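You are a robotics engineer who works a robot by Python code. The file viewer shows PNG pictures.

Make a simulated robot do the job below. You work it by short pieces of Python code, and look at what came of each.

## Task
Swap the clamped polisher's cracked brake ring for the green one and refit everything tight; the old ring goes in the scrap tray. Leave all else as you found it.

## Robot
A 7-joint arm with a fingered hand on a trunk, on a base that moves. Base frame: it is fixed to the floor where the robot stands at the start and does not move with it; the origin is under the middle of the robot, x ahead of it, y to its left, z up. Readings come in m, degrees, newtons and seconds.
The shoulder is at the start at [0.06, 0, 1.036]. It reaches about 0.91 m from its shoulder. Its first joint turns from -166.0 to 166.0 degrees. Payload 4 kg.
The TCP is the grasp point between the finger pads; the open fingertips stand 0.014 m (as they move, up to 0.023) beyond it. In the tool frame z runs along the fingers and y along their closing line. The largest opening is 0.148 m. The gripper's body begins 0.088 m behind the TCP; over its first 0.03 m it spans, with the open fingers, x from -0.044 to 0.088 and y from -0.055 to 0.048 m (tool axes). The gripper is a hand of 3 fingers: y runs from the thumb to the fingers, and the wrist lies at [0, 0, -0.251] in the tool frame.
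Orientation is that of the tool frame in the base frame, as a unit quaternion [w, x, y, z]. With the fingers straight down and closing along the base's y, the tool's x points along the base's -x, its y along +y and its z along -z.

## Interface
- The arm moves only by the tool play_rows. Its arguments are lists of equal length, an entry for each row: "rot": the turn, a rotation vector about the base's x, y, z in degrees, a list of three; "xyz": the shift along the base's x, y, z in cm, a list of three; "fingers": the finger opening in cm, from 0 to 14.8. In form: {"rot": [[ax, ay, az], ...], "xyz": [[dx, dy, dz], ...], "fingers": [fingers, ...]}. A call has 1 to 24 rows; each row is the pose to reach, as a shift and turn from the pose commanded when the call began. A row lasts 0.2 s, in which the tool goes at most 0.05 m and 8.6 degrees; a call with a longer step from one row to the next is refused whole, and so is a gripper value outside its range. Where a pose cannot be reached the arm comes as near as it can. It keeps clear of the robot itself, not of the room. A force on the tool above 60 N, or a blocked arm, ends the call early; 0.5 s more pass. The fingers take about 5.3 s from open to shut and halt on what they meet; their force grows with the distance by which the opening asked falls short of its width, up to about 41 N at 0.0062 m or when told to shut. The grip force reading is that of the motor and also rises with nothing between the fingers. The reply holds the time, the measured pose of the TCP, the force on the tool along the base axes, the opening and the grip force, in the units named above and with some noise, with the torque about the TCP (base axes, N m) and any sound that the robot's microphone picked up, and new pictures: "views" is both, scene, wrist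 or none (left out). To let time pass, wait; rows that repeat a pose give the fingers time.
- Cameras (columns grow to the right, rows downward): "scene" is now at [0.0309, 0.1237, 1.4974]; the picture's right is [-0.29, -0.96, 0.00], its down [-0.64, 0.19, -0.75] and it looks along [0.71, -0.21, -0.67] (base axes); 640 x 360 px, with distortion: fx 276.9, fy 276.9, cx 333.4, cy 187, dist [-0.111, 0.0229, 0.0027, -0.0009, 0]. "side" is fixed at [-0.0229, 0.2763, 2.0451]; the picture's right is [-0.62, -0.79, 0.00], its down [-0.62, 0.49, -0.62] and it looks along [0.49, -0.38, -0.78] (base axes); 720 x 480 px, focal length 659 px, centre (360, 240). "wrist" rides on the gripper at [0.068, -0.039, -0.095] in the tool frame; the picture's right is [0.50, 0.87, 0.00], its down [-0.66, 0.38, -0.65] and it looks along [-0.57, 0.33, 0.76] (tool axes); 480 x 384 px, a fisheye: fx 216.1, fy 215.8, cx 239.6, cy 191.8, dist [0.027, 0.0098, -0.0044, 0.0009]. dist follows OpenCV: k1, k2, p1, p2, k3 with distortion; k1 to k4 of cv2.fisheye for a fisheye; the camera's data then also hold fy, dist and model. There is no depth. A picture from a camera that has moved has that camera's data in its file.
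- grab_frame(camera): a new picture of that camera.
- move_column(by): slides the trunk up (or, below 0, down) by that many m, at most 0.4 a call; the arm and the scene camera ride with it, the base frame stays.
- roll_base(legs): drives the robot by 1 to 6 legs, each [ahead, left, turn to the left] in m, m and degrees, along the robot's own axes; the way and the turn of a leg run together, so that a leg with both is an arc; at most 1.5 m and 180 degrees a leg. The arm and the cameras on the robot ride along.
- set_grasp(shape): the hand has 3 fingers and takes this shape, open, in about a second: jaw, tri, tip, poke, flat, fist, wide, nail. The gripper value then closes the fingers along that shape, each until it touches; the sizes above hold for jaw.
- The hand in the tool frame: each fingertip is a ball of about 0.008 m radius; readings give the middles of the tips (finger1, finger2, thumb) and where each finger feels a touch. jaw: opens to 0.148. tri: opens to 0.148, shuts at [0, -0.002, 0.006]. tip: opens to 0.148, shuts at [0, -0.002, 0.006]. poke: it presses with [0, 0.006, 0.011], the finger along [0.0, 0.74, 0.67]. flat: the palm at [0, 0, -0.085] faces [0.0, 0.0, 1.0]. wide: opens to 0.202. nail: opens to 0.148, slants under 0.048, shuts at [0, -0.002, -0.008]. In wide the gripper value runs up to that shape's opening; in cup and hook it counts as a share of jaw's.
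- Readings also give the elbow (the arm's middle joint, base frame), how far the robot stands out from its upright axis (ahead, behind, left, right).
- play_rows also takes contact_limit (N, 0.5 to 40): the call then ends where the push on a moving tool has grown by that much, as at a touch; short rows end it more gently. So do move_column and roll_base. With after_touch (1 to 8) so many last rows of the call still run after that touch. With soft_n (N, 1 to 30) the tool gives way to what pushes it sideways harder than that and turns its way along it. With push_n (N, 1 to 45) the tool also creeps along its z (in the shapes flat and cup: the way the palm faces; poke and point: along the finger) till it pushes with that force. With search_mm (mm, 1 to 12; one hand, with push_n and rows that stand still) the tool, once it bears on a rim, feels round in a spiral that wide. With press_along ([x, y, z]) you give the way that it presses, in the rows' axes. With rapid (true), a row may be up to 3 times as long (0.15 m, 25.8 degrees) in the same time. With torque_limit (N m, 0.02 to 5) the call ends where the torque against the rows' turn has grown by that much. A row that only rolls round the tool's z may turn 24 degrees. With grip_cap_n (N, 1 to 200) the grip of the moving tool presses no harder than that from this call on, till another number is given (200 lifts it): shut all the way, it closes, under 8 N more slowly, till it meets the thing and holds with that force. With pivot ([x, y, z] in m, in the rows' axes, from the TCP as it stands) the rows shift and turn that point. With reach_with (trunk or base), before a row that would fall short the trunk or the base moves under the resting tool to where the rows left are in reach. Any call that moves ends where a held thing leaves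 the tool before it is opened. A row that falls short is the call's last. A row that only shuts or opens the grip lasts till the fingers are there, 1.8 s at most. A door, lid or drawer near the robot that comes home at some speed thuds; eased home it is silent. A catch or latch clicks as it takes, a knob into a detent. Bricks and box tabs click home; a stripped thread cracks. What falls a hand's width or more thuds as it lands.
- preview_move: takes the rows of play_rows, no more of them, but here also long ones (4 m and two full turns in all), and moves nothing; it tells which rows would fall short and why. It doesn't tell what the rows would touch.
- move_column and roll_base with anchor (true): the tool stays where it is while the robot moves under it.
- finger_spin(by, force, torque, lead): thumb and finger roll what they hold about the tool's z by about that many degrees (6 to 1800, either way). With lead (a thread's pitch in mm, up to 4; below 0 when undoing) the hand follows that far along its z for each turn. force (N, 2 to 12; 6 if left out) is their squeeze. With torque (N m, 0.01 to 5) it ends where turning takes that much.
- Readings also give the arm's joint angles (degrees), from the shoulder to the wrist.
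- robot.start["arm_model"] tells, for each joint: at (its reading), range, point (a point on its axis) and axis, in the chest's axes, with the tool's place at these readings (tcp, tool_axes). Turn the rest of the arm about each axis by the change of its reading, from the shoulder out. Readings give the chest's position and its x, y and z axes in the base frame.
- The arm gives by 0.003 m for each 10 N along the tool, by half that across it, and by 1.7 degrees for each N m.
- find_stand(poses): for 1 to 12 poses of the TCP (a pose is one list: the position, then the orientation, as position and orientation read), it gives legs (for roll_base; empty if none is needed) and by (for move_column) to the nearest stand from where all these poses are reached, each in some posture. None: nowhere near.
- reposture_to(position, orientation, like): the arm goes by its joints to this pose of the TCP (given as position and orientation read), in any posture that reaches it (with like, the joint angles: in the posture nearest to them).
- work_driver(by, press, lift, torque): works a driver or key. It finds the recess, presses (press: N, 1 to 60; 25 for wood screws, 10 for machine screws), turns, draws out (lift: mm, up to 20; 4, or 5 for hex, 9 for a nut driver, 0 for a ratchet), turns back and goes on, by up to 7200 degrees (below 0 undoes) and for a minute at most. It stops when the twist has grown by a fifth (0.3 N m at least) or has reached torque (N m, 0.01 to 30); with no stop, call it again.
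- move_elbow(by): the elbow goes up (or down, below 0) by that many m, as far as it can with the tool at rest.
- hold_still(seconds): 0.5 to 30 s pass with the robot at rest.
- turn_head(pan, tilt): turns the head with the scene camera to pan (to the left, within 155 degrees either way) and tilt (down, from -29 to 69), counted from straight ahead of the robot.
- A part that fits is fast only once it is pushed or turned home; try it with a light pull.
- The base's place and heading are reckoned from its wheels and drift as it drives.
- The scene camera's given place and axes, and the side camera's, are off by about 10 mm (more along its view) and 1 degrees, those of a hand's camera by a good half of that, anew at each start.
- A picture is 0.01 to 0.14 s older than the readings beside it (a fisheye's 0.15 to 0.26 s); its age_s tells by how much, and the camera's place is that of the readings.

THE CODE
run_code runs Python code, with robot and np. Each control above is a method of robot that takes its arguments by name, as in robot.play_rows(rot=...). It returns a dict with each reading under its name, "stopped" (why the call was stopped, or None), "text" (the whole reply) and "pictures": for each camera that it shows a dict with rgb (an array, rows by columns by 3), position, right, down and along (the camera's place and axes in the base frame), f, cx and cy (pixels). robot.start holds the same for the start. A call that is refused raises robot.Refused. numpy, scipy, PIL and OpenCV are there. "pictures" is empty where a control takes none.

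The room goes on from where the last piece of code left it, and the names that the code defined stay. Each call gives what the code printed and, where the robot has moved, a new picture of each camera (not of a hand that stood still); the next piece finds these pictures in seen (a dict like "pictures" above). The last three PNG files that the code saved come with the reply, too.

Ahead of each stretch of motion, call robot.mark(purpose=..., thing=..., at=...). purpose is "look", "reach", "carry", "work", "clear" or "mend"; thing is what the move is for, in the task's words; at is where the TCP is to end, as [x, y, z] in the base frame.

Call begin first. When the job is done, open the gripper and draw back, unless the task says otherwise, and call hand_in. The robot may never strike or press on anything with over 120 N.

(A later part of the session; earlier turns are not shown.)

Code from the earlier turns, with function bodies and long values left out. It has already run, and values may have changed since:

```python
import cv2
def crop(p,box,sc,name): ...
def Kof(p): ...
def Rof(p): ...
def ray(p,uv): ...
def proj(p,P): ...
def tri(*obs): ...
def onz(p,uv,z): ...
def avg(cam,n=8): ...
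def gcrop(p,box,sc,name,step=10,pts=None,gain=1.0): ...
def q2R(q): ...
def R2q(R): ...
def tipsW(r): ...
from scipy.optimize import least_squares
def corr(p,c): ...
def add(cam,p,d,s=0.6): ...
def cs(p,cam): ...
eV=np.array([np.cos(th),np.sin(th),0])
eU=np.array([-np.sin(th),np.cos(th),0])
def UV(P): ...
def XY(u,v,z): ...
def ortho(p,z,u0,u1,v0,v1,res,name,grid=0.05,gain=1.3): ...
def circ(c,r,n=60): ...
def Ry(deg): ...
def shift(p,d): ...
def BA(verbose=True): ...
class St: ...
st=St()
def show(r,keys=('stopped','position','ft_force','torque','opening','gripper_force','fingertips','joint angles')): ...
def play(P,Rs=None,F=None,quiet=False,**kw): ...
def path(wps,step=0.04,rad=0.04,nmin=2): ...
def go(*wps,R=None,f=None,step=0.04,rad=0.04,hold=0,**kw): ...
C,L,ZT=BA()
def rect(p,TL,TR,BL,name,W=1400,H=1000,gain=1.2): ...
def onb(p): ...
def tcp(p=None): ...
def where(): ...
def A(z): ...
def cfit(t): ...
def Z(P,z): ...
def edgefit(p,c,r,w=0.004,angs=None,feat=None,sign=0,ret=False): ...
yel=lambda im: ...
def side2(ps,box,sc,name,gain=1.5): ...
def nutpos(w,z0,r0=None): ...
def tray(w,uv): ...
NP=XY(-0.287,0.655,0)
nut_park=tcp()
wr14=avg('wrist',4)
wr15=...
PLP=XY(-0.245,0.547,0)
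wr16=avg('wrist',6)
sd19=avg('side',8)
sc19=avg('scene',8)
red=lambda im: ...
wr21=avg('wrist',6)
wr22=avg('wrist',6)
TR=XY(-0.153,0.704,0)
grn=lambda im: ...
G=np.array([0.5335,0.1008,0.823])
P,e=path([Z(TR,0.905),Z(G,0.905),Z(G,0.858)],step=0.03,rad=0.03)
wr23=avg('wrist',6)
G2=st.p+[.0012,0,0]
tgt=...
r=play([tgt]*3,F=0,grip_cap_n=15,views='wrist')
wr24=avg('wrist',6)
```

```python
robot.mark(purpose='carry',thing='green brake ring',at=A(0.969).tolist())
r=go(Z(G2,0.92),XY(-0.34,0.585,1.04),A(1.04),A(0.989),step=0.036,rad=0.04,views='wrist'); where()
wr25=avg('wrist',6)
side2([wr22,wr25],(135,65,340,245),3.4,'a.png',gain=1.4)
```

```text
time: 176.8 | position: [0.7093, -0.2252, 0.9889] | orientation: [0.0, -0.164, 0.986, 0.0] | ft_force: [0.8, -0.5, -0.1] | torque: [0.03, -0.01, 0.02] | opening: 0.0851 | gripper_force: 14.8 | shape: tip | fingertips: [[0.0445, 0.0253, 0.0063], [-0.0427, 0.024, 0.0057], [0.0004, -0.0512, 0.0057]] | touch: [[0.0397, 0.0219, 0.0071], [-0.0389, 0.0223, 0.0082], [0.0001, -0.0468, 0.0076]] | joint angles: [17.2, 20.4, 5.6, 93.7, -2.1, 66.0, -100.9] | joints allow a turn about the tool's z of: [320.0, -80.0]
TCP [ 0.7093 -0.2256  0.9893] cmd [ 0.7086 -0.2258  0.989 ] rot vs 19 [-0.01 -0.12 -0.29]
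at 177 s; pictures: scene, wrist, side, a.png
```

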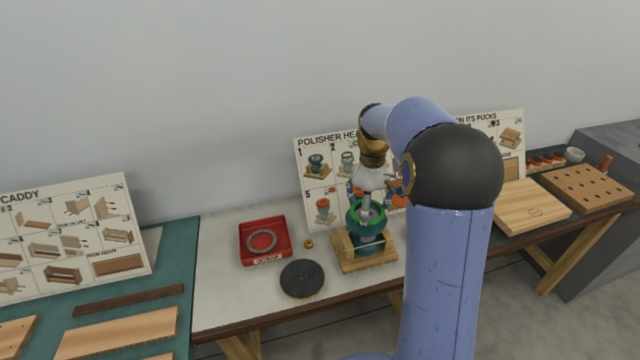

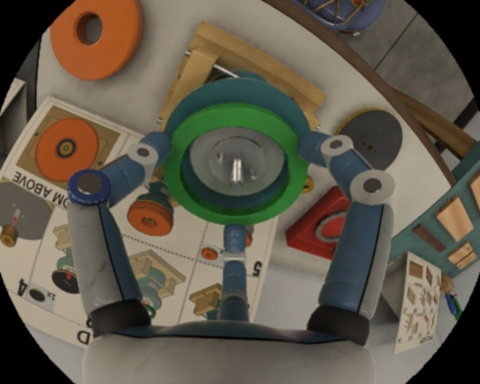

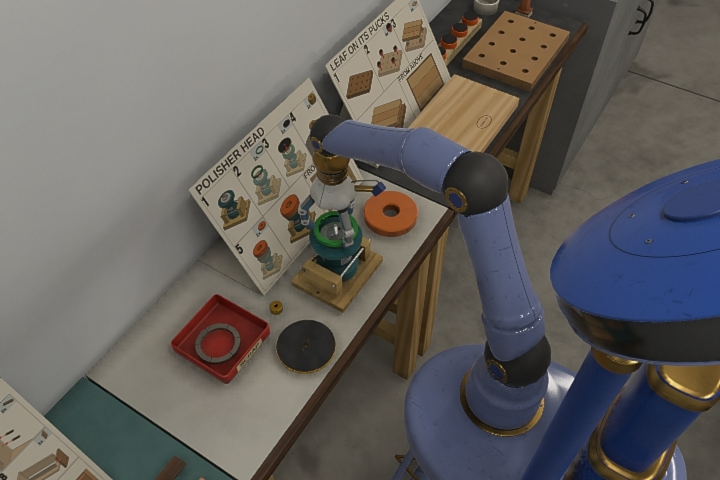

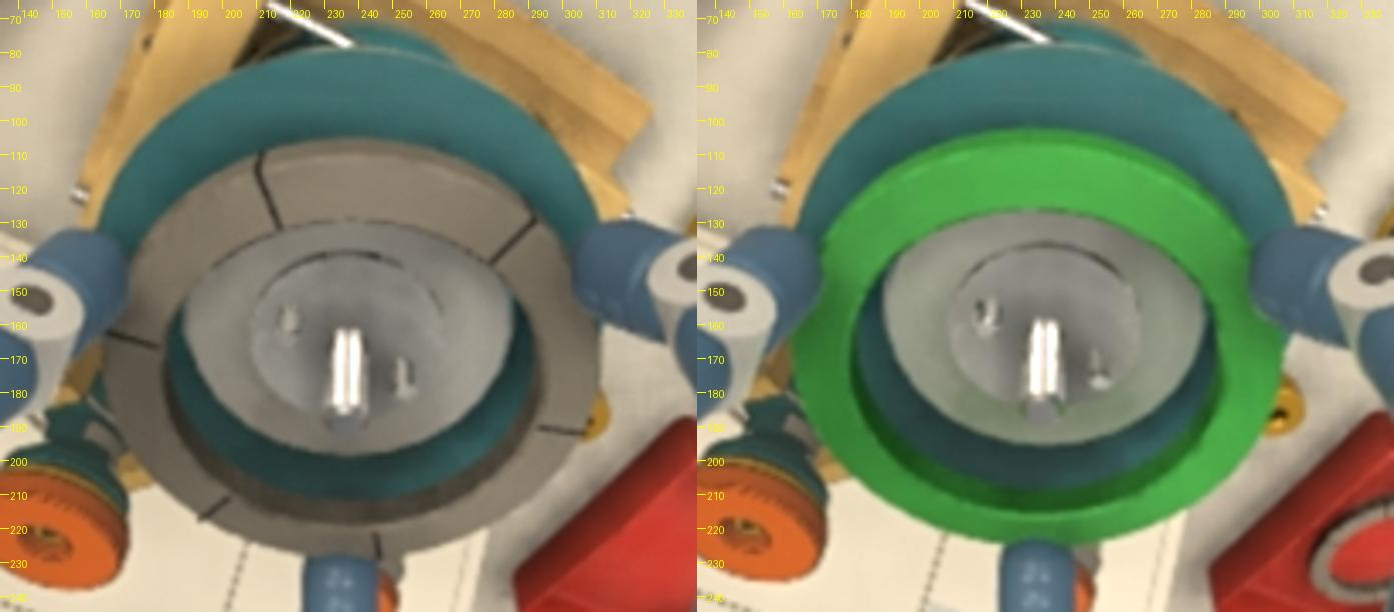

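```python
def fit3(w,c,specs,feat=None):
    # specs: list of (r, angs, sign); returns 3D centre with radii fixed
    c=np.array(c,float)
    for it in range(2):
        rays=[]
        for sp in specs:
            r_,angs,sg=sp[:3]
            _,pts=edgefit(w,c,r_,w=.003,angs=angs,feat=feat,sign=sg,ret=True)
            rays.append((r_,pts-w['position']))
        o=w['position']
        def f(x): return np.concatenate([(np.linalg.norm((o+d*((x[2]-o[2])/d[:,2:3]))[:,:2]-x[:2],axis=1)-r_)*1000 for r_,d in rays])
        s=least_squares(f,c,loss='cauchy',f_scale=.2,x_scale=.001); c=s.x
    return c.round(4),round(float(np.std(s.fun)),2),len(s.fun)
far=np.arange(-30,128,2); near=np.arange(170,290,2)
w=cs(wr21,'wrist'); print('seated: collar',fit3(w,A(.961),[(.033,np.arange(0,360,3),-1)]),'ring',fit3(w,A(.961),[(.047,np.r_[-40:20:2,80:135:2],-1)],red))
w=cs(wr25,'wrist')
cr=fit3(w,A(.981),[(.047,np.r_[-30:36:2,62:128:2],-1),(.0345,near,1)],grn); print('ring',cr, edgefit(w,cr[0],.0345,w=.002,feat=grn,sign=1))
ck=fit3(w,A(.961),[(.033,np.arange(-55,155,2),-1)],lambda im:im[...,0]); print('collar',ck, edgefit(w,A(.961),.033,w=.003,angs=np.arange(-55,155,2),feat=lambda im:im[...,0],sign=-1))
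```

```text
seated: collar (array([ 0.7087, -0.2265,  0.9604]), 0.13, 117) ring (array([ 0.707 , -0.2282,  0.9617]), 0.24, 43)
ring (array([ 0.7104, -0.228 ,  0.9797]), 0.27, 125) (array([ 0.7111, -0.2275,  0.0352]), 79, 90)
collar (array([ 0.7094, -0.2273,  0.9608]), 0.15, 99) (array([ 0.7093, -0.2274,  0.033 ]), 103, 105)
at 177 s; pictures: none, as the robot has not moved
```

```python
B=st.p+[-.0011,.0007,0]
r=play([Z(B,z) for z in (0.985,0.981,0.978,0.975,0.972,0.970,0.9685,0.967,0.9655)],contact_limit=5,views='wrist'); where()
wr26=avg('wrist',6)
side2([wr21,wr26],(135,65,340,245),3.4,'a.png',gain=1.4)
```

```text
time: 179.0 | position: [0.7081, -0.2244, 0.9712] | orientation: [0.001, -0.162, 0.987, -0.002] | ft_force: [-0.7, -0.5, 2.1] | torque: [-0.05, -0.01, 0.0] | opening: 0.085 | gripper_force: 14.6 | shape: tip | fingertips: [[0.0445, 0.0253, 0.0063], [-0.0427, 0.024, 0.0057], [0.0004, -0.0512, 0.0057]] | touch: [[0.0401, 0.0231, 0.0081], [-0.0391, 0.0221, 0.0085], [-0.0006, -0.046, 0.008]] | joint angles: [17.0, 21.1, 5.6, 96.0, -2.3, 62.9, -100.5] | joints allow a turn about the tool's z of: [320.0, -80.0] | stopped in row 8: the force on the tool changed by as much as was asked; the commanded pose now lies on the row's line, as far along as the tool got
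TCP [ 0.7078 -0.2246  0.9712] cmd [ 0.7081 -0.2244  0.9712] rot vs 19 [-0.09 -0.18 -0.23]
at 179 s; pictures: scene, wrist, side, a.png
```

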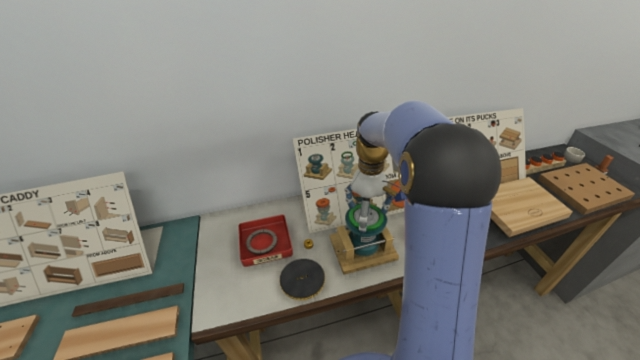

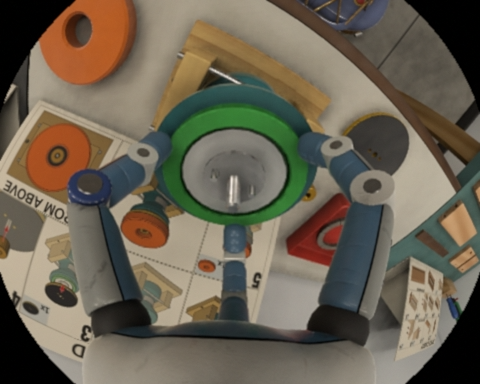

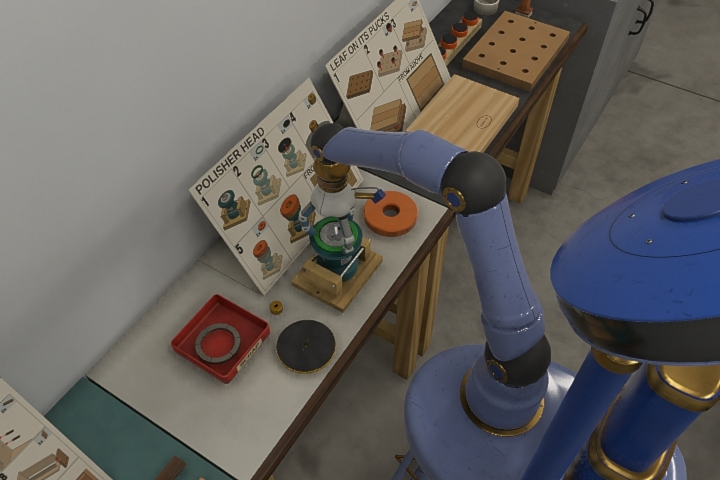

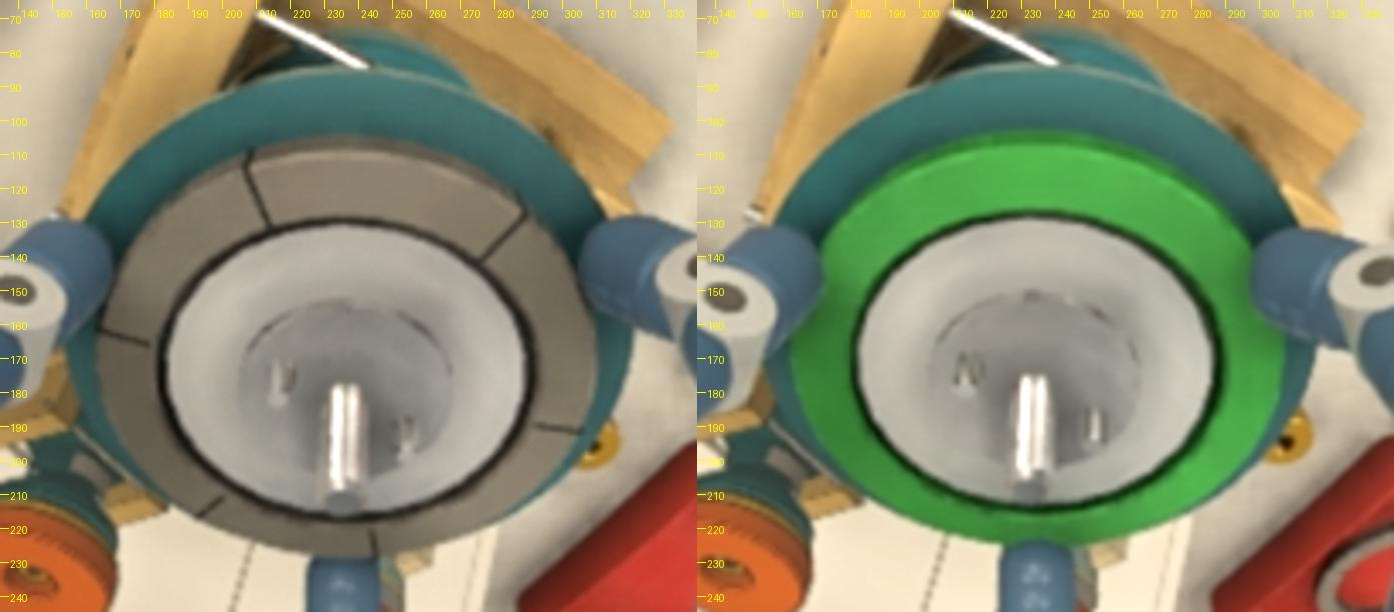

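```python
robot.mark(purpose='clear',thing='green brake ring',at=st.p.tolist())
st.p=Z(B,0.9705)
r=play([st.p]*2,F=10.6,views='wrist'); wr27=avg('wrist',6)
PL2=PLP+[-.0008,-.0012,0]
robot.mark(purpose='reach',thing='backing plate',at=Z(PL2,0.835).tolist())
P,e=path([Z(B,1.035),Z(PL2,1.02),Z(PL2,0.858)],step=0.035,rad=0.04)
r=play(P,F=13.2,views='wrist'); where()
wr28=avg('wrist',6)
for z in (.828,.830,.832): print(z,edgefit(cs(wr28,'wrist'),Z(PL2,z),.061,sign=1))
side2([wr21,wr27],(135,65,340,245),3.4,'a.png',gain=1.4)
gcrop(wr28,(135,65,340,245),5,'b.png',gain=1.6)
```

```text
time: 180.6 | position: [0.7083, -0.2247, 0.9699] | orientation: [0.001, -0.163, 0.987, 0.0] | ft_force: [-0.3, 0.0, -0.6] | mean force: [0.0, -0.1, 0.8] | torque: [-0.02, 0.05, 0.03] | opening: 0.103 | gripper_force: 0.1 | shape: tip | fingertips: [[0.0535, 0.0308, 0.0059], [-0.0533, 0.031, 0.0054], [0.0008, -0.0611, 0.0058]] | joint angles: [17.1, 21.1, 5.6, 96.0, -2.3, 62.9, -100.5] | joints allow a turn about the tool's z of: [320.0, -80.0]
time: 184.0 | position: [0.596, -0.0546, 0.8576] | orientation: [0.0, -0.163, 0.987, 0.0] | ft_force: [-0.3, 0.7, 0.1] | torque: [0.04, 0.03, -0.03] | opening: 0.1316 | gripper_force: 0.0 | shape: tip | fingertips: [[0.064, 0.0371, 0.0062], [-0.0639, 0.0371, 0.0065], [-0.0002, -0.0744, 0.0062]] | joint angles: [-2.4, 24.3, 13.2, 115.1, -8.2, 41.5, -69.2] | joints allow a turn about the tool's z of: [300.0, -150.0]
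TCP [ 0.5957 -0.0557  0.858 ] cmd [ 0.5961 -0.0558  0.858 ] rot vs 19 [-0.13 -0.02 -0.3 ]
0.828 (array([ 0.596 , -0.0572,  0.0616]), 90, 90)
0.83 (array([ 0.5951, -0.0582,  0.0607]), 90, 90)
0.832 (array([ 0.5944, -0.0589,  0.0599]), 71, 90)
at 184 s; pictures: scene, wrist, side, a.png, b.png
```

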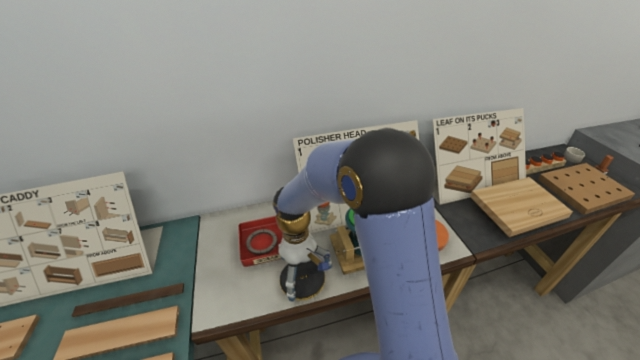

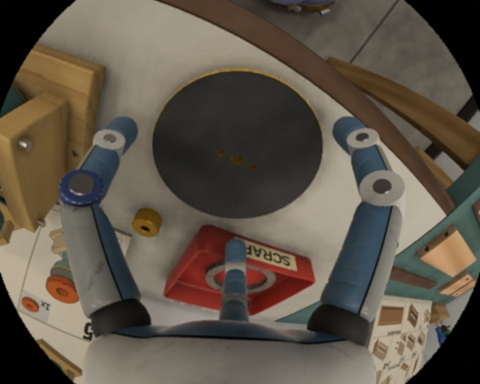

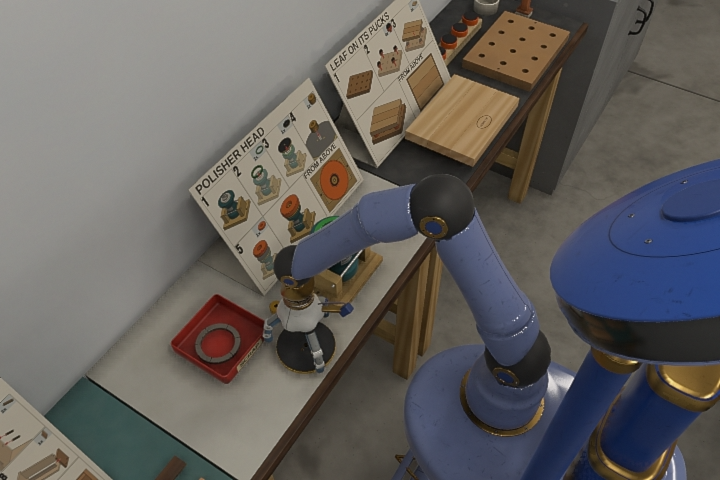

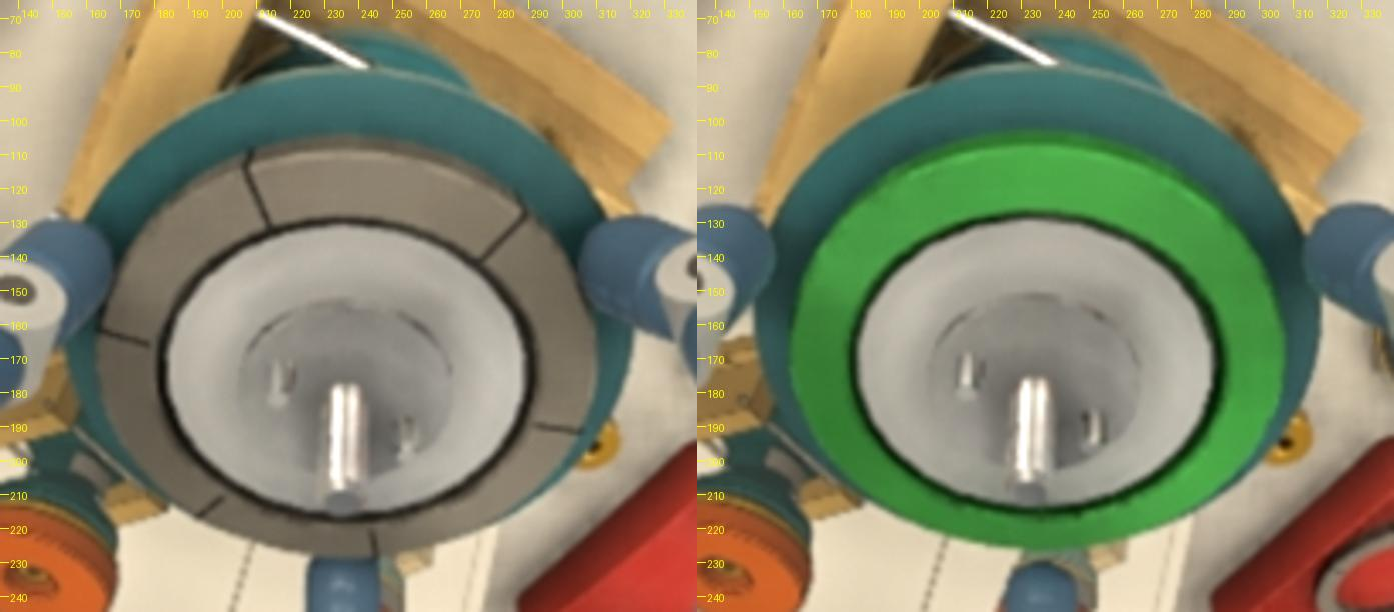

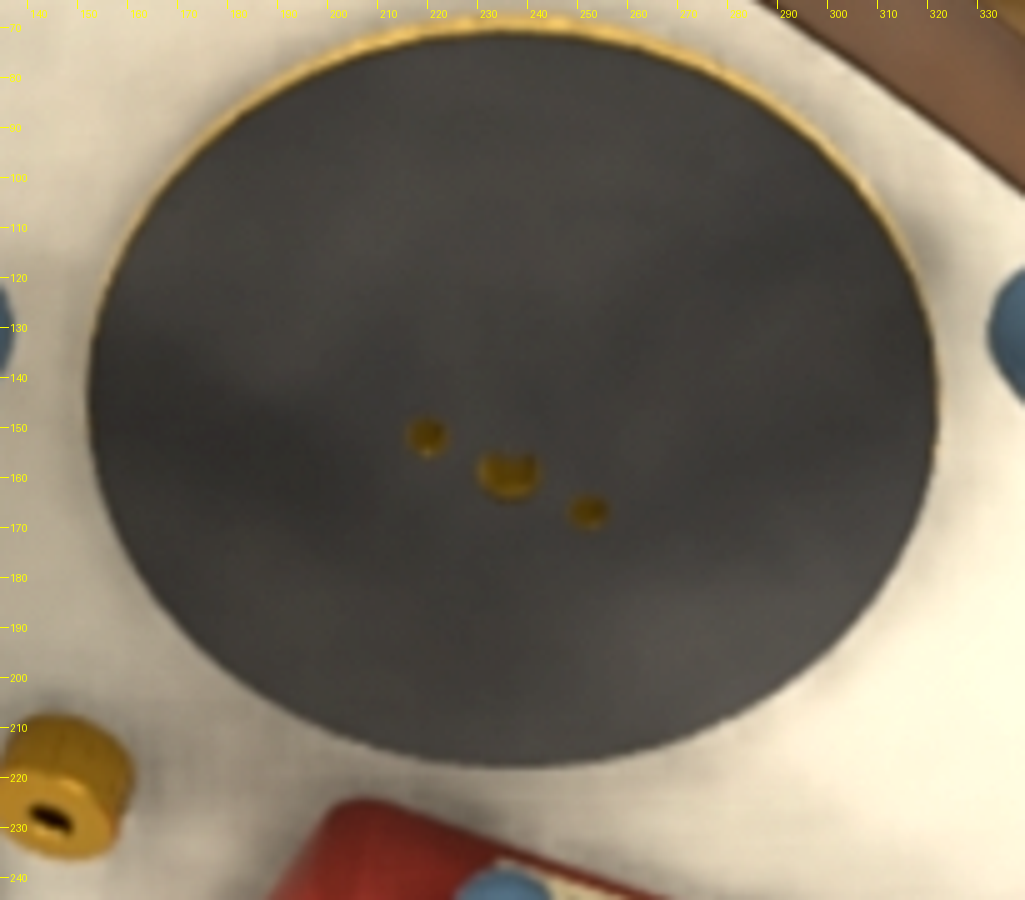

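```python
PL3=st.p+[0,-.001,0]
r=play([Z(PL3,z) for z in (0.853,0.848,0.843,0.839,0.8365,0.835)],F=13.2,contact_limit=3,views='wrist'); where()
tgt=st.p+[0,0,.001] if (r['stopped'] or r.get('touch')) else st.p
r=play([tgt]*4,F=0,grip_cap_n=20,views='wrist'); where(); print(cfit(r['fingertips']))
wr29=avg('wrist',6)
side2([wr16,wr29],(120,60,350,260),3,'a.png',gain=1.6)
```

```text
time: 185.5 | position: [0.5965, -0.0575, 0.8349] | orientation: [0.0, -0.163, 0.987, 0.0] | ft_force: [0.3, -0.5, -0.3] | torque: [-0.01, 0.01, -0.01] | opening: 0.1316 | gripper_force: 0.0 | shape: tip | fingertips: [[0.064, 0.0371, 0.0062], [-0.0639, 0.0371, 0.0065], [-0.0002, -0.0744, 0.0062]] | joint angles: [-2.8, 27.0, 12.6, 115.9, -9.3, 38.0, -68.4] | joints allow a turn about the tool's z of: [300.0, -150.0]
TCP [ 0.596  -0.0565  0.8354] cmd [ 0.5961 -0.0568  0.835 ] rot vs 19 [-0.04  0.   -0.26]
time: 187.3 | position: [0.5966, -0.0575, 0.835] | orientation: [0.001, -0.163, 0.987, 0.0] | ft_force: [-0.3, 0.2, -0.4] | mean force: [-0.12, 0.0, -0.11] | torque: [0.0, -0.03, -0.01] | opening: 0.1194 | gripper_force: 20.1 | shape: tip | fingertips: [[0.0592, 0.0353, 0.0059], [-0.0557, 0.0321, 0.0064], [0.0002, -0.0674, 0.0058]] | touch: [[0.0558, 0.0318, 0.0056], [-0.0507, 0.0303, 0.006], [0.001, -0.0636, 0.006]] | joint angles: [-2.9, 27.0, 12.5, 115.9, -9.3, 37.9, -68.3] | joints allow a turn about the tool's z of: [300.0, -150.0]
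TCP [ 0.5961 -0.0566  0.8356] cmd [ 0.5961 -0.0568  0.835 ] rot vs 19 [-0.03 -0.09 -0.26]
(array([ 0.0027, -0.0005]), 0.0669)
at 187 s; pictures: scene, wrist, side, a.png
```

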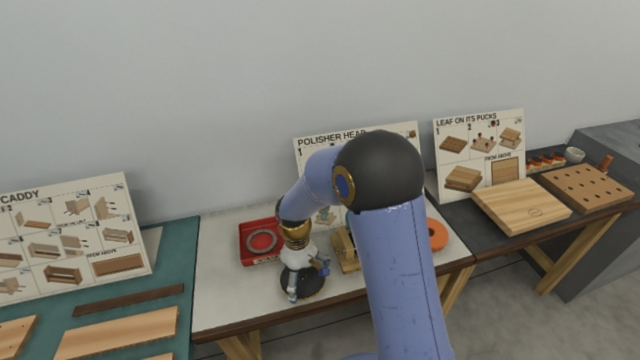

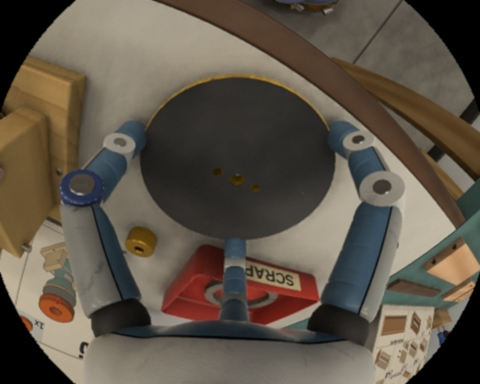

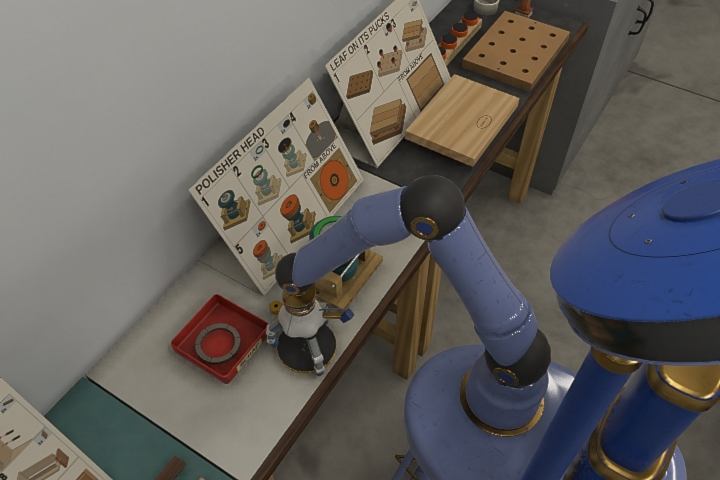

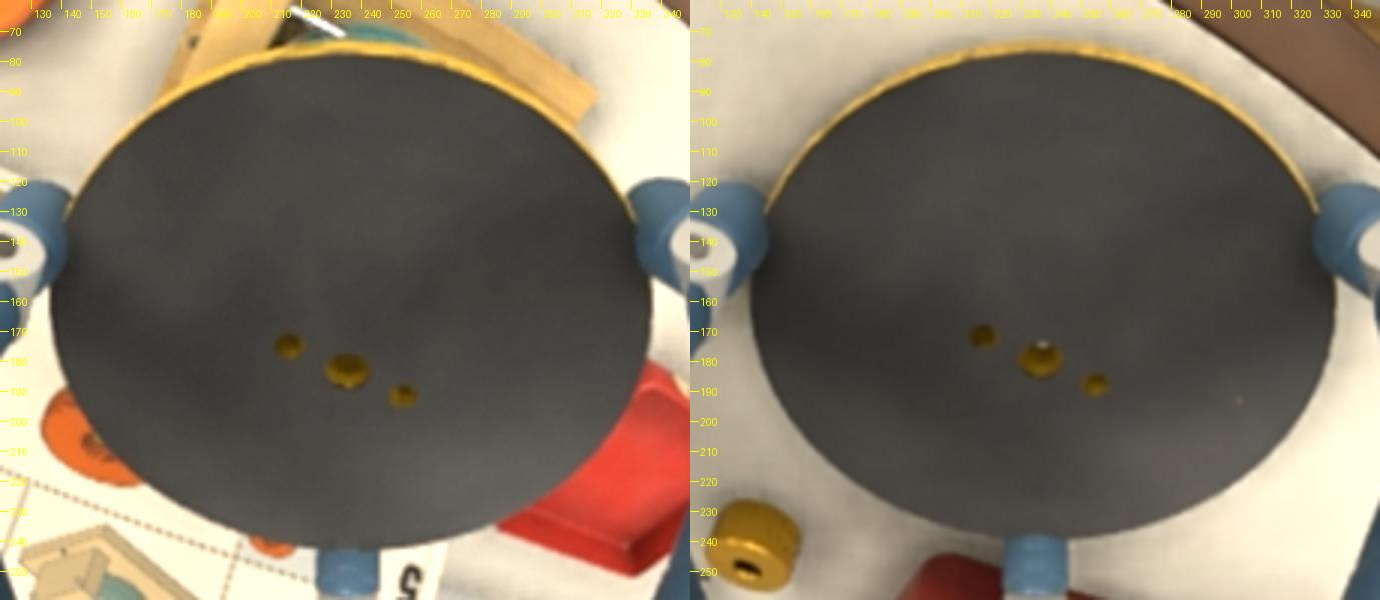

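```python
robot.mark(purpose='carry',thing='backing plate',at=A(0.981).tolist())
r=go(Z(PL3,1.035),A(1.038),A(1.014),step=0.033,rad=0.05,views='wrist'); where()
wr30=avg('wrist',8)
def scenepts(w,uvs):
    # 3D points of static background: sheet plane, clamp, table
    out=[]
    n=np.cross(L['sTR']-L['sTL'],L['sBL']-L['sTL']); n/=np.linalg.norm(n)
    for uv in uvs:
        o,d=ray(w,uv); P=None
        if d[2]<0:
            Q=o+d*(0.894-o[2])/d[2]; u,v=Q@eU,Q@eV
            if .545<v<.655 and (-.512<u<-.485 or -.405<u<-.378): P=Q
            if P is None:
                Q=o+d*(0.835-o[2])/d[2]; u,v=Q@eU,Q@eV
                if .525<v<.675 and -.535<u<-.355: P=Q
            if P is None:
                Q=o+d*(0.82-o[2])/d[2]; u,v=Q@eU,Q@eV
                if .46<v<.705 and -.9<u<-.3: P=Q
        if P is None:
            Q=o+d*((L['sTL']-o)@n)/(d@n); u=Q@eU
            if -.72<u<-.305 and .82<Q[2]<1.07: P=Q
        out.append(P)
    return out
def handmask(p):
    m=np.full((384,480),255,np.uint8)
    cv2.fillPoly(m,[np.array([(55,165),(105,105),(150,110),(215,145),(215,200),(150,230),(160,320),(85,330),(55,220)]),np.array([(420,165),(375,105),(330,110),(255,145),(255,200),(305,230),(305,320),(380,330),(410,220)]),np.array([(215,200),(255,200),(255,320),(215,320)]),np.array([(70,310),(390,310),(390,384),(70,384)])],0)
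    mm=np.zeros_like(m); cv2.circle(mm,(240,192),238,255,-1); return m&mm
def relpose(ref,cur,excl=(),name=None):
    w0=cs(ref,'wrist'); w1=cs(cur,'wrist')
    def prep(p):
        g=cv2.cvtColor(p['rgb'],cv2.COLOR_RGB2GRAY).astype(np.float32); g=np.log(g+10); g=g-cv2.GaussianBlur(g,(0,0),6)
        return np.clip(128+g*130,0,255).astype(np.uint8)
    g0,g1=prep(ref),prep(cur); m=handmask(ref)
    for e in excl: cv2.ellipse(m,e[0],e[1],0,0,360,0,-1)
    m=cv2.erode(m,np.ones((9,9),np.uint8))
    f0=cv2.goodFeaturesToTrack(g0,400,0.02,5,mask=m)[:,0]
    Ps=scenepts(w0,f0); k=[i for i,P in enumerate(Ps) if P is not None]; f0=f0[k]; Ps=np.array([Ps[i] for i in k])
    f1,ok,_=cv2.calcOpticalFlowPyrLK(g0,g1,f0.astype(np.float32),proj(w1,Ps).astype(np.float32),winSize=(11,11),maxLevel=1,flags=cv2.OPTFLOW_USE_INITIAL_FLOW)
    ok=ok[:,0]>0; Ps=Ps[ok]; f1=f1[ok]
    s=least_squares(lambda x:(proj(corr(w1,x),Ps)-f1).ravel(),np.zeros(6),loss='cauchy',f_scale=.2,x_scale=.001)
    w=corr(w1,s.x)
    print('relpose n',len(Ps),'med res',np.median(abs(s.fun)).round(2),'shift mm',((w['position']-w1['position'])*1000).round(1),'deg',np.degrees(s.x[3:]).round(2))
    if name: gcrop(cur,(0,0,480,384),2.5,name,step=40,pts=f1)
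    return w
def holes(w,c):
    out=[]; img=yel(w['rgb'].astype(float))
    for s_ in (-1,1):
        u,v=proj(w,c+s_*0.0125*eU)[0]
        for _ in range(3):
            yy,xx=np.mgrid[int(v)-7:int(v)+8,int(u)-7:int(u)+8]; a=img[yy,xx]; a=(a>(a.max()*.35+np.percentile(a,20)*.65))*1.; u,v=(a*xx).sum()/a.sum(),(a*yy).sum()/a.sum()
        out.append(onz(w,(u,v),c[2]))
    d=out[1]-out[0]; return ((out[0]+out[1])/2).round(4),round(float(np.degrees(np.arctan2(d[1],d[0]))),2)
EX=[((237,158),(106,92))]
pa=np.r_[-45:35:2,65:140:2,190:270:2]
w15=cs(wr15,'wrist'); c15=fit3(w15,A(.975),[(.061,pa,1)]); print('seated plate',c15,holes(w15,c15[0]))
w16=relpose(wr15,wr16,EX); c16=fit3(w16,A(1.015),[(.061,pa,1)]); print('lifted',c16,holes(w16,c16[0]))
w30=relpose(wr15,wr30,EX,'a.png'); c30=fit3(w30,A(1.008),[(.061,pa,1)]); print('now',c30,holes(w30,c30[0]))
w=cs(wr30,'wrist'); c=fit3(w,A(1.008),[(.061,pa,1)]); print('now raw',c,holes(w,c[0]))
w=cs(wr16,'wrist'); c=fit3(w,A(1.015),[(.061,pa,1)]); print('lifted raw',c,holes(w,c[0]))
w=relpose(wr16,wr30,EX); c=fit3(w,A(1.008),[(.061,pa,1)]); print('now vs lifted',c,holes(w,c[0]))
```

```text
time: 191.2 | position: [0.7096, -0.2251, 1.0141] | orientation: [0.001, -0.164, 0.987, 0.0] | ft_force: [0.3, 0.4, -0.3] | torque: [-0.01, 0.01, 0.02] | opening: 0.1193 | gripper_force: 20.4 | shape: tip | fingertips: [[0.0592, 0.0353, 0.0059], [-0.0557, 0.0321, 0.0064], [0.0002, -0.0674, 0.0058]] | touch: [[0.0558, 0.0316, 0.0056], [-0.0512, 0.03, 0.0064], [0.0011, -0.0618, 0.0054]] | joint angles: [17.7, 19.2, 6.4, 90.9, -2.2, 70.0, -100.7] | joints allow a turn about the tool's z of: [320.0, -80.0]
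TCP [ 0.7084 -0.2237  1.0154] cmd [ 0.7086 -0.2258  1.014 ] rot vs 19 [ 0.03 -0.09 -0.11]
seated plate (array([ 0.7099, -0.2271,  0.9758]), 0.19, 80) (array([ 0.7105, -0.2267,  0.9758]), 109.23)
relpose n 77 med res 0.3 shift mm [2.9 0.6 2.4] deg [ 0.56 -0.06 -0.06]
lifted (array([ 0.7096, -0.2282,  1.0162]), 0.22, 84) (array([ 0.7103, -0.2274,  1.0162]), 109.52)
relpose n 77 med res 0.26 shift mm [ 1.4 -0.6 -0.1] deg [ 0.22 -0.11 -0.03]
now (array([ 0.709, -0.227,  1.01 ]), 0.2, 95) (array([ 0.7095, -0.2267,  1.01  ]), 110.6)
now raw (array([ 0.7075, -0.2259,  1.0105]), 0.19, 92) (array([ 0.7081, -0.2256,  1.0105]), 110.52)
lifted raw (array([ 0.7066, -0.2277,  1.0154]), 0.24, 98) (array([ 0.7075, -0.2276,  1.0154]), 109.27)
relpose n 68 med res 0.03 shift mm [-1.2 -1.1 -2.2] deg [-0.28 -0.02  0.05]
now vs lifted (array([ 0.7066, -0.2267,  1.0089]), 0.16, 87) (array([ 0.7071, -0.2265,  1.0089]), 110.37)
at 191 s; pictures: scene, wrist, side, a.png
```

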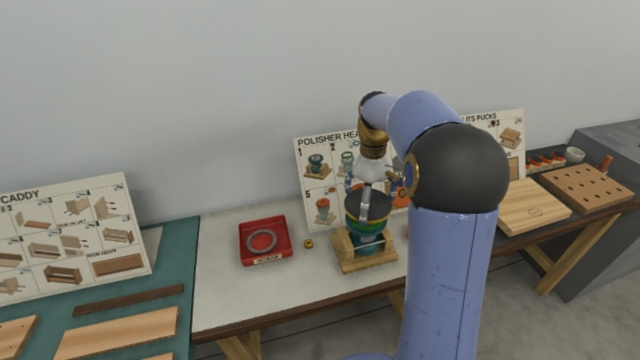

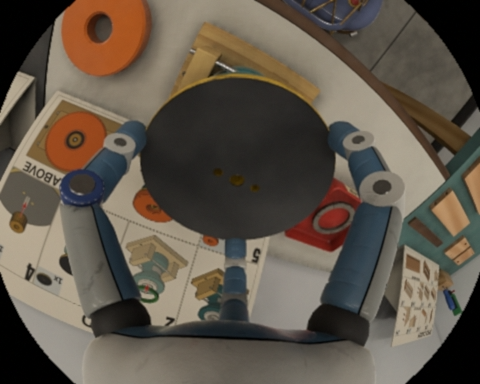

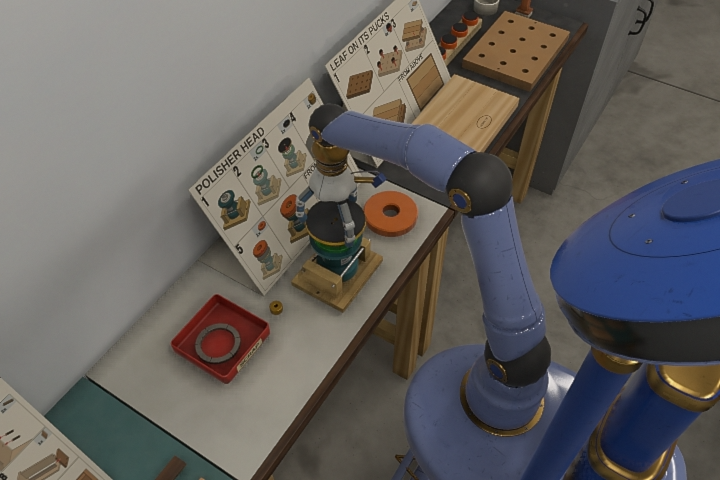

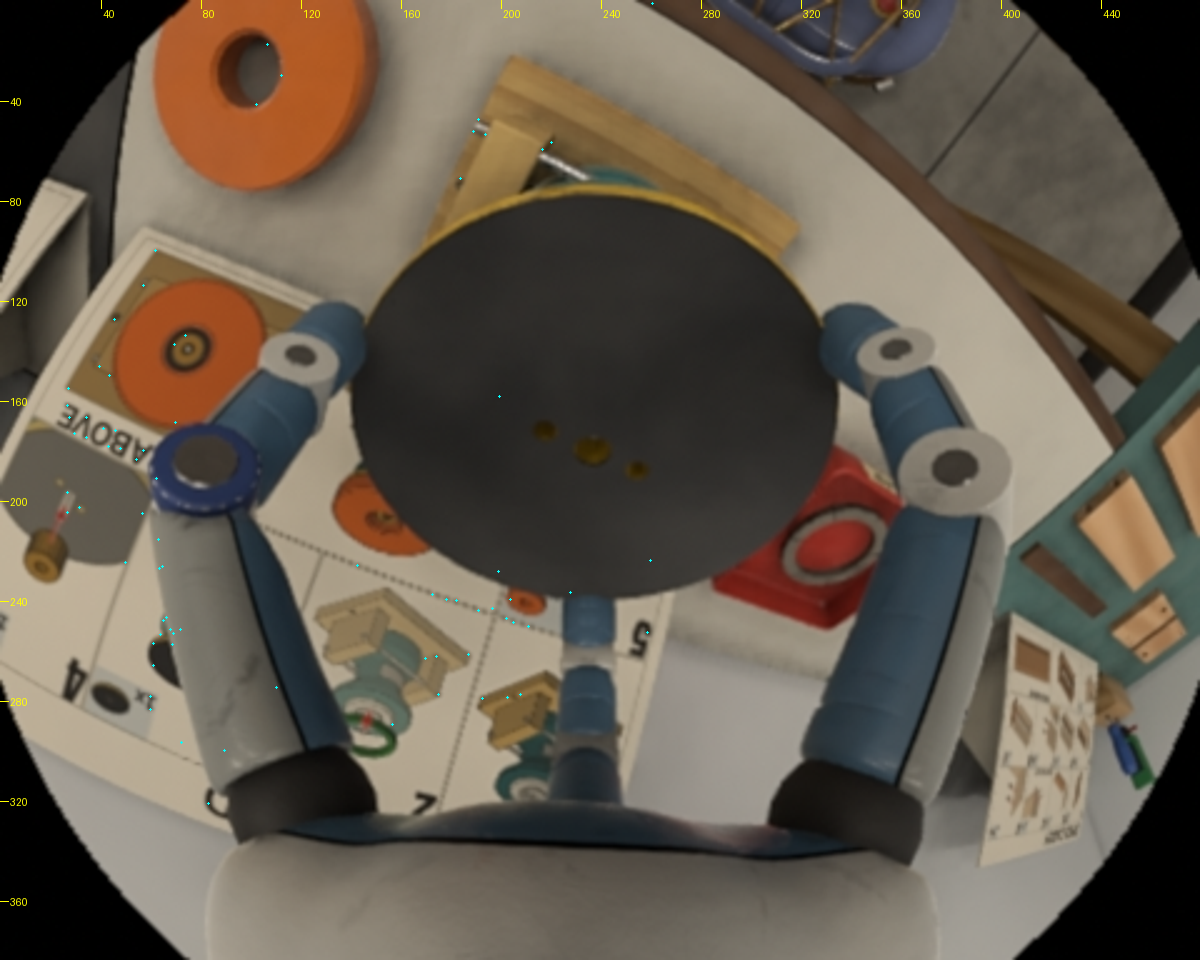

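```python
B=st.p+[.0005,-.0005,0]
zs=(1.010,1.007,1.005,1.003,1.000,0.996,0.992,0.989,0.987,0.985,0.983,0.981,0.979,0.977,0.975)
r=play([Z(B,z) for z in zs],[Ry(17.9)]*len(zs),contact_limit=5,views='wrist'); where()
wr31=avg('wrist',8)
side2([wr15,wr31],(190,145,285,225),7,'a.png',gain=2)
w=relpose(wr15,wr31,EX); c=fit3(w,A(st.p[2]-.005),[(.061,pa,1)]); print('now',c,holes(w,c[0]))
```

```text
time: 194.0 | position: [0.7101, -0.2253, 0.9886] | orientation: [0.001, -0.156, 0.988, 0.001] | ft_force: [1.3, -0.5, -0.4] | torque: [0.0, 0.0, -0.04] | opening: 0.1187 | gripper_force: 19.8 | shape: tip | fingertips: [[0.0592, 0.0353, 0.0059], [-0.0557, 0.0321, 0.0064], [0.0002, -0.0674, 0.0058]] | touch: [[0.0561, 0.0316, 0.0064], [-0.0513, 0.0305, 0.0076], [0.0005, -0.0624, 0.006]] | joint angles: [17.7, 20.5, 6.2, 93.8, -2.4, 65.7, -99.8] | joints allow a turn about the tool's z of: [320.0, -80.0] | stopped in row 12: the force on the tool changed by as much as was asked; the commanded pose now lies on the row's line, as far along as the tool got
TCP [ 0.7105 -0.2253  0.9867] cmd [ 0.7101 -0.2253  0.9886] rot vs 19 [-0.02 -0.07 -1.05]
relpose n 77 med res 0.07 shift mm [0.5 0.4 1.2] deg [ 0.09 -0.07 -0.07]
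now (array([ 0.7104, -0.2272,  0.9828]), 0.15, 82) (array([ 0.7108, -0.2269,  0.9828]), 109.99)
at 194 s; pictures: scene, wrist, side, a.png
```

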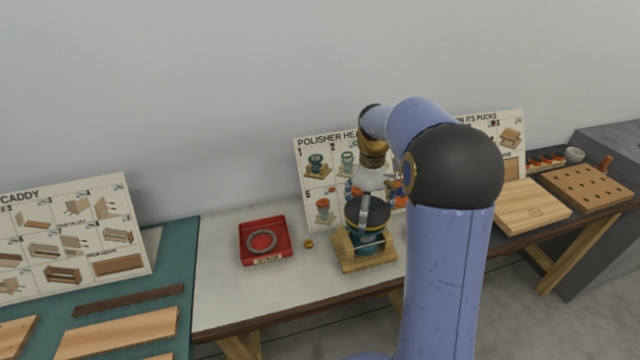

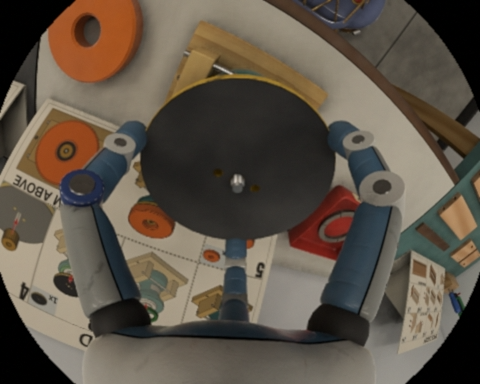

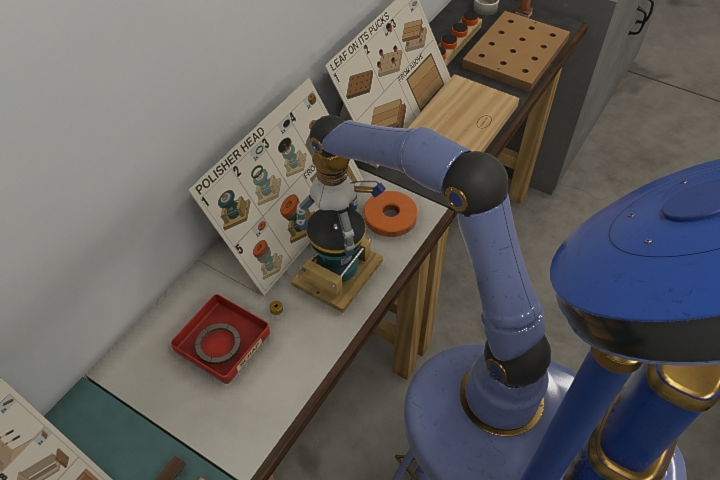

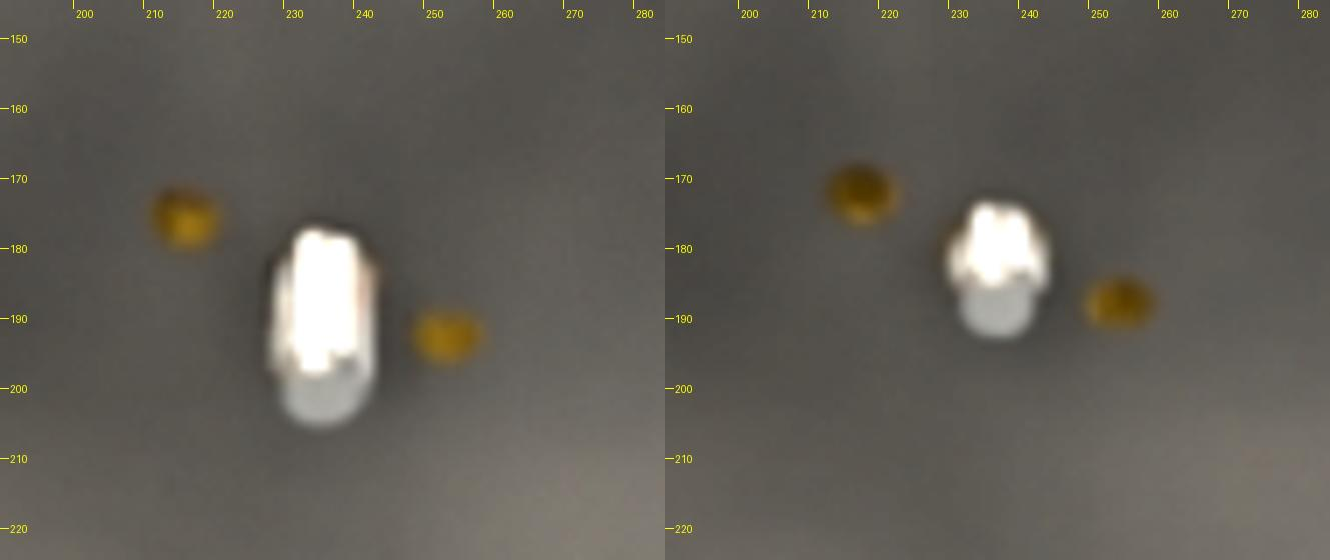

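```python
st.p=Z(B,0.9878)
B=B+[-.0005,.0001,0]
zs=(0.9878,0.9868,0.9858,0.9848,0.9835,0.982,0.981,0.980,0.979,0.978)
r=play([Z(B,z) for z in zs],[Ry(17.2)]*len(zs),contact_limit=10,views='wrist'); where()
wr32=avg('wrist',8)
side2([wr15,wr32],(190,145,285,225),7,'a.png',gain=2)
w=relpose(wr15,wr32,EX); c=fit3(w,A(st.p[2]-.005),[(.061,pa,1)]); print('now',c,holes(w,c[0]))
```

```text
time: 196.3 | position: [0.7094, -0.2242, 0.9806] | orientation: [0.002, -0.151, 0.989, -0.001] | ft_force: [3.2, 0.7, 5.8] | torque: [-0.06, 0.02, -0.02] | opening: 0.1188 | gripper_force: 19.9 | shape: tip | fingertips: [[0.0592, 0.0353, 0.0059], [-0.0559, 0.0332, 0.0074], [0.0002, -0.0674, 0.0058]] | touch: [[0.055, 0.0317, 0.006], [-0.0507, 0.0313, 0.0071], [-0.0002, -0.0614, 0.0053]] | joint angles: [17.6, 20.8, 6.1, 94.8, -2.4, 64.3, -99.1] | joints allow a turn about the tool's z of: [320.0, -80.0]
TCP [ 0.709 -0.225  0.98 ] cmd [ 0.7086 -0.2262  0.978 ] rot vs 19 [-0.01 -0.31 -1.76]
relpose n 77 med res 0.08 shift mm [1.7 0.  0.7] deg [ 0.14  0.07 -0.07]
now (array([ 0.7099, -0.2268,  0.976 ]), 0.17, 86) (array([ 0.7104, -0.2265,  0.976 ]), 109.96)
at 196 s; pictures: scene, wrist, side, a.png
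```

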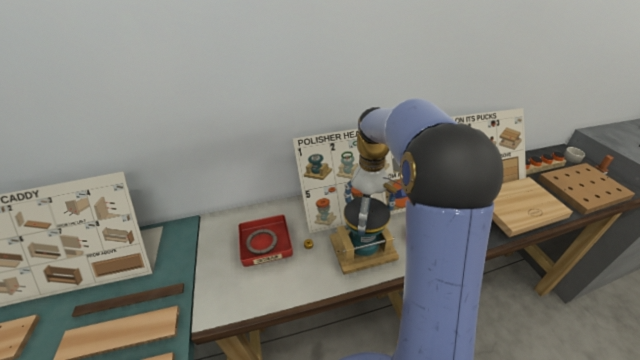

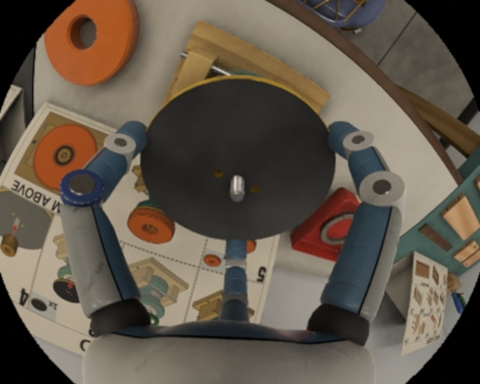

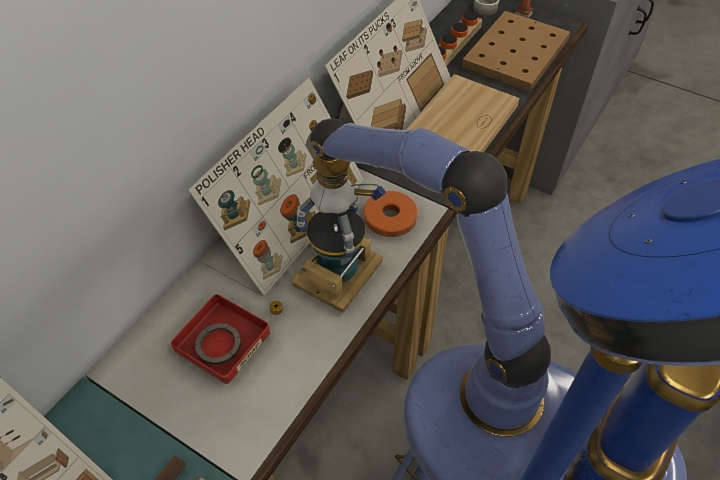

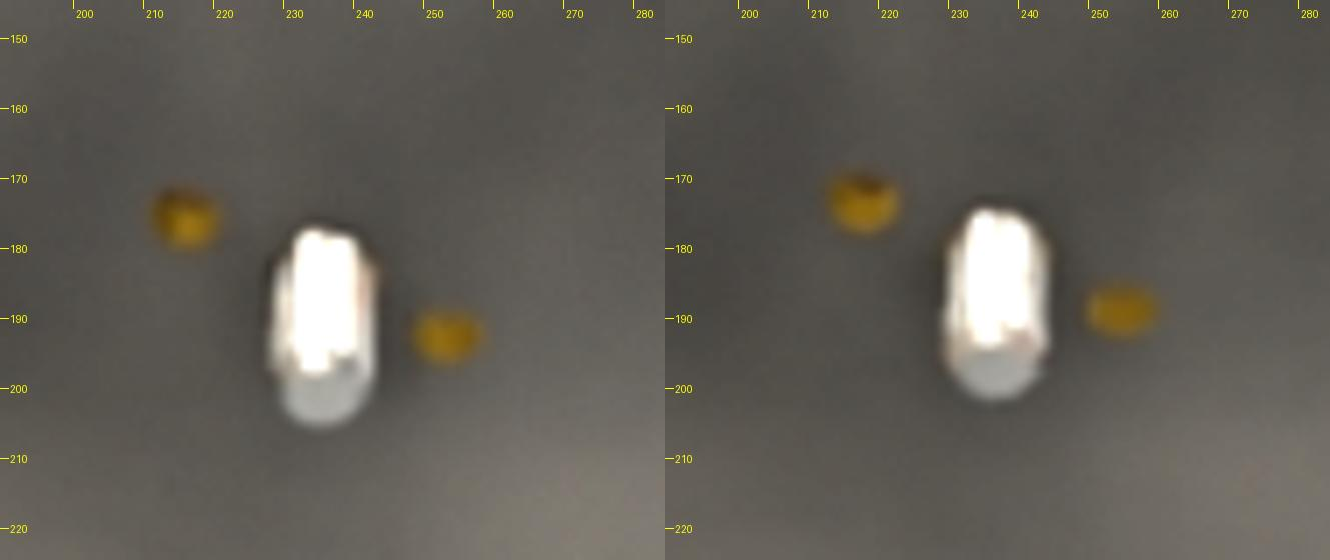

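```python
robot.mark(purpose='clear',thing='backing plate',at=Z(B,.980).tolist())
r=play([Z(B,.980)]*2,F=13.4,views='wrist'); wr33=avg('wrist',6)
robot.mark(purpose='reach',thing='brass thumb nut',at=Z(NP,0.836).tolist())
NP2=nut_park[0].copy()
P,e=path([Z(B,1.035),Z(NP2,1.03),Z(NP2,0.862)],step=0.025,rad=0.04)
r=play(P,[Ry(17.2+1.8*x) for x in e],F=[13.4 if p[2]<1.0 else 4.4 for p in P],views='wrist'); where()
wr34=avg('wrist',6)
nutang=np.r_[-50:150:3]
for z in (.834,.836,.838): print(z,edgefit(cs(wr34,'wrist'),Z(NP2,z),.014,w=.004,feat=yel,sign=-1))
side2([wr14,wr33],(135,65,340,245),3.4,'a.png',gain=1.6)
gcrop(wr34,(165,115,310,235),6,'b.png',gain=1.3)
```

```text
time: 197.2 | position: [0.7089, -0.226, 0.9783] | orientation: [0.001, -0.152, 0.988, 0.0] | ft_force: [0.0, 0.3, -1.1] | torque: [-0.03, -0.01, -0.03] | opening: 0.1245 | gripper_force: 0.1 | shape: tip | fingertips: [[0.0619, 0.0364, 0.0061], [-0.059, 0.0336, 0.0063], [-0.0004, -0.0706, 0.0063]] | joint angles: [17.6, 20.8, 6.1, 95.0, -2.4, 64.3, -99.2] | joints allow a turn about the tool's z of: [320.0, -80.0]
time: 201.6 | position: [0.7127, -0.0569, 0.8604] | orientation: [-0.003, -0.163, 0.987, 0.001] | ft_force: [-0.1, 1.0, -0.7] | torque: [0.01, -0.02, 0.02] | opening: 0.134 | gripper_force: 0.0 | shape: tip | fingertips: [[0.0658, 0.0366, 0.0057], [-0.0658, 0.0363, 0.0057], [-0.001, -0.0751, 0.0061]] | joint angles: [1.0, 37.7, 10.3, 90.4, -7.6, 52.9, -78.1] | joints allow a turn about the tool's z of: [300.0, -130.0]
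TCP [ 0.7132 -0.0583  0.8605] cmd [ 0.7124 -0.0589  0.862 ] rot vs 19 [ 0.05  0.27 -0.23]
0.834 (array([ 0.7144, -0.0617,  0.0138]), 89, 90)
0.836 (array([ 0.7135, -0.0624,  0.0137]), 88, 90)
0.838 (array([ 0.7127, -0.0631,  0.0135]), 62, 90)
at 202 s; pictures: scene, wrist, side, a.png, b.png
```

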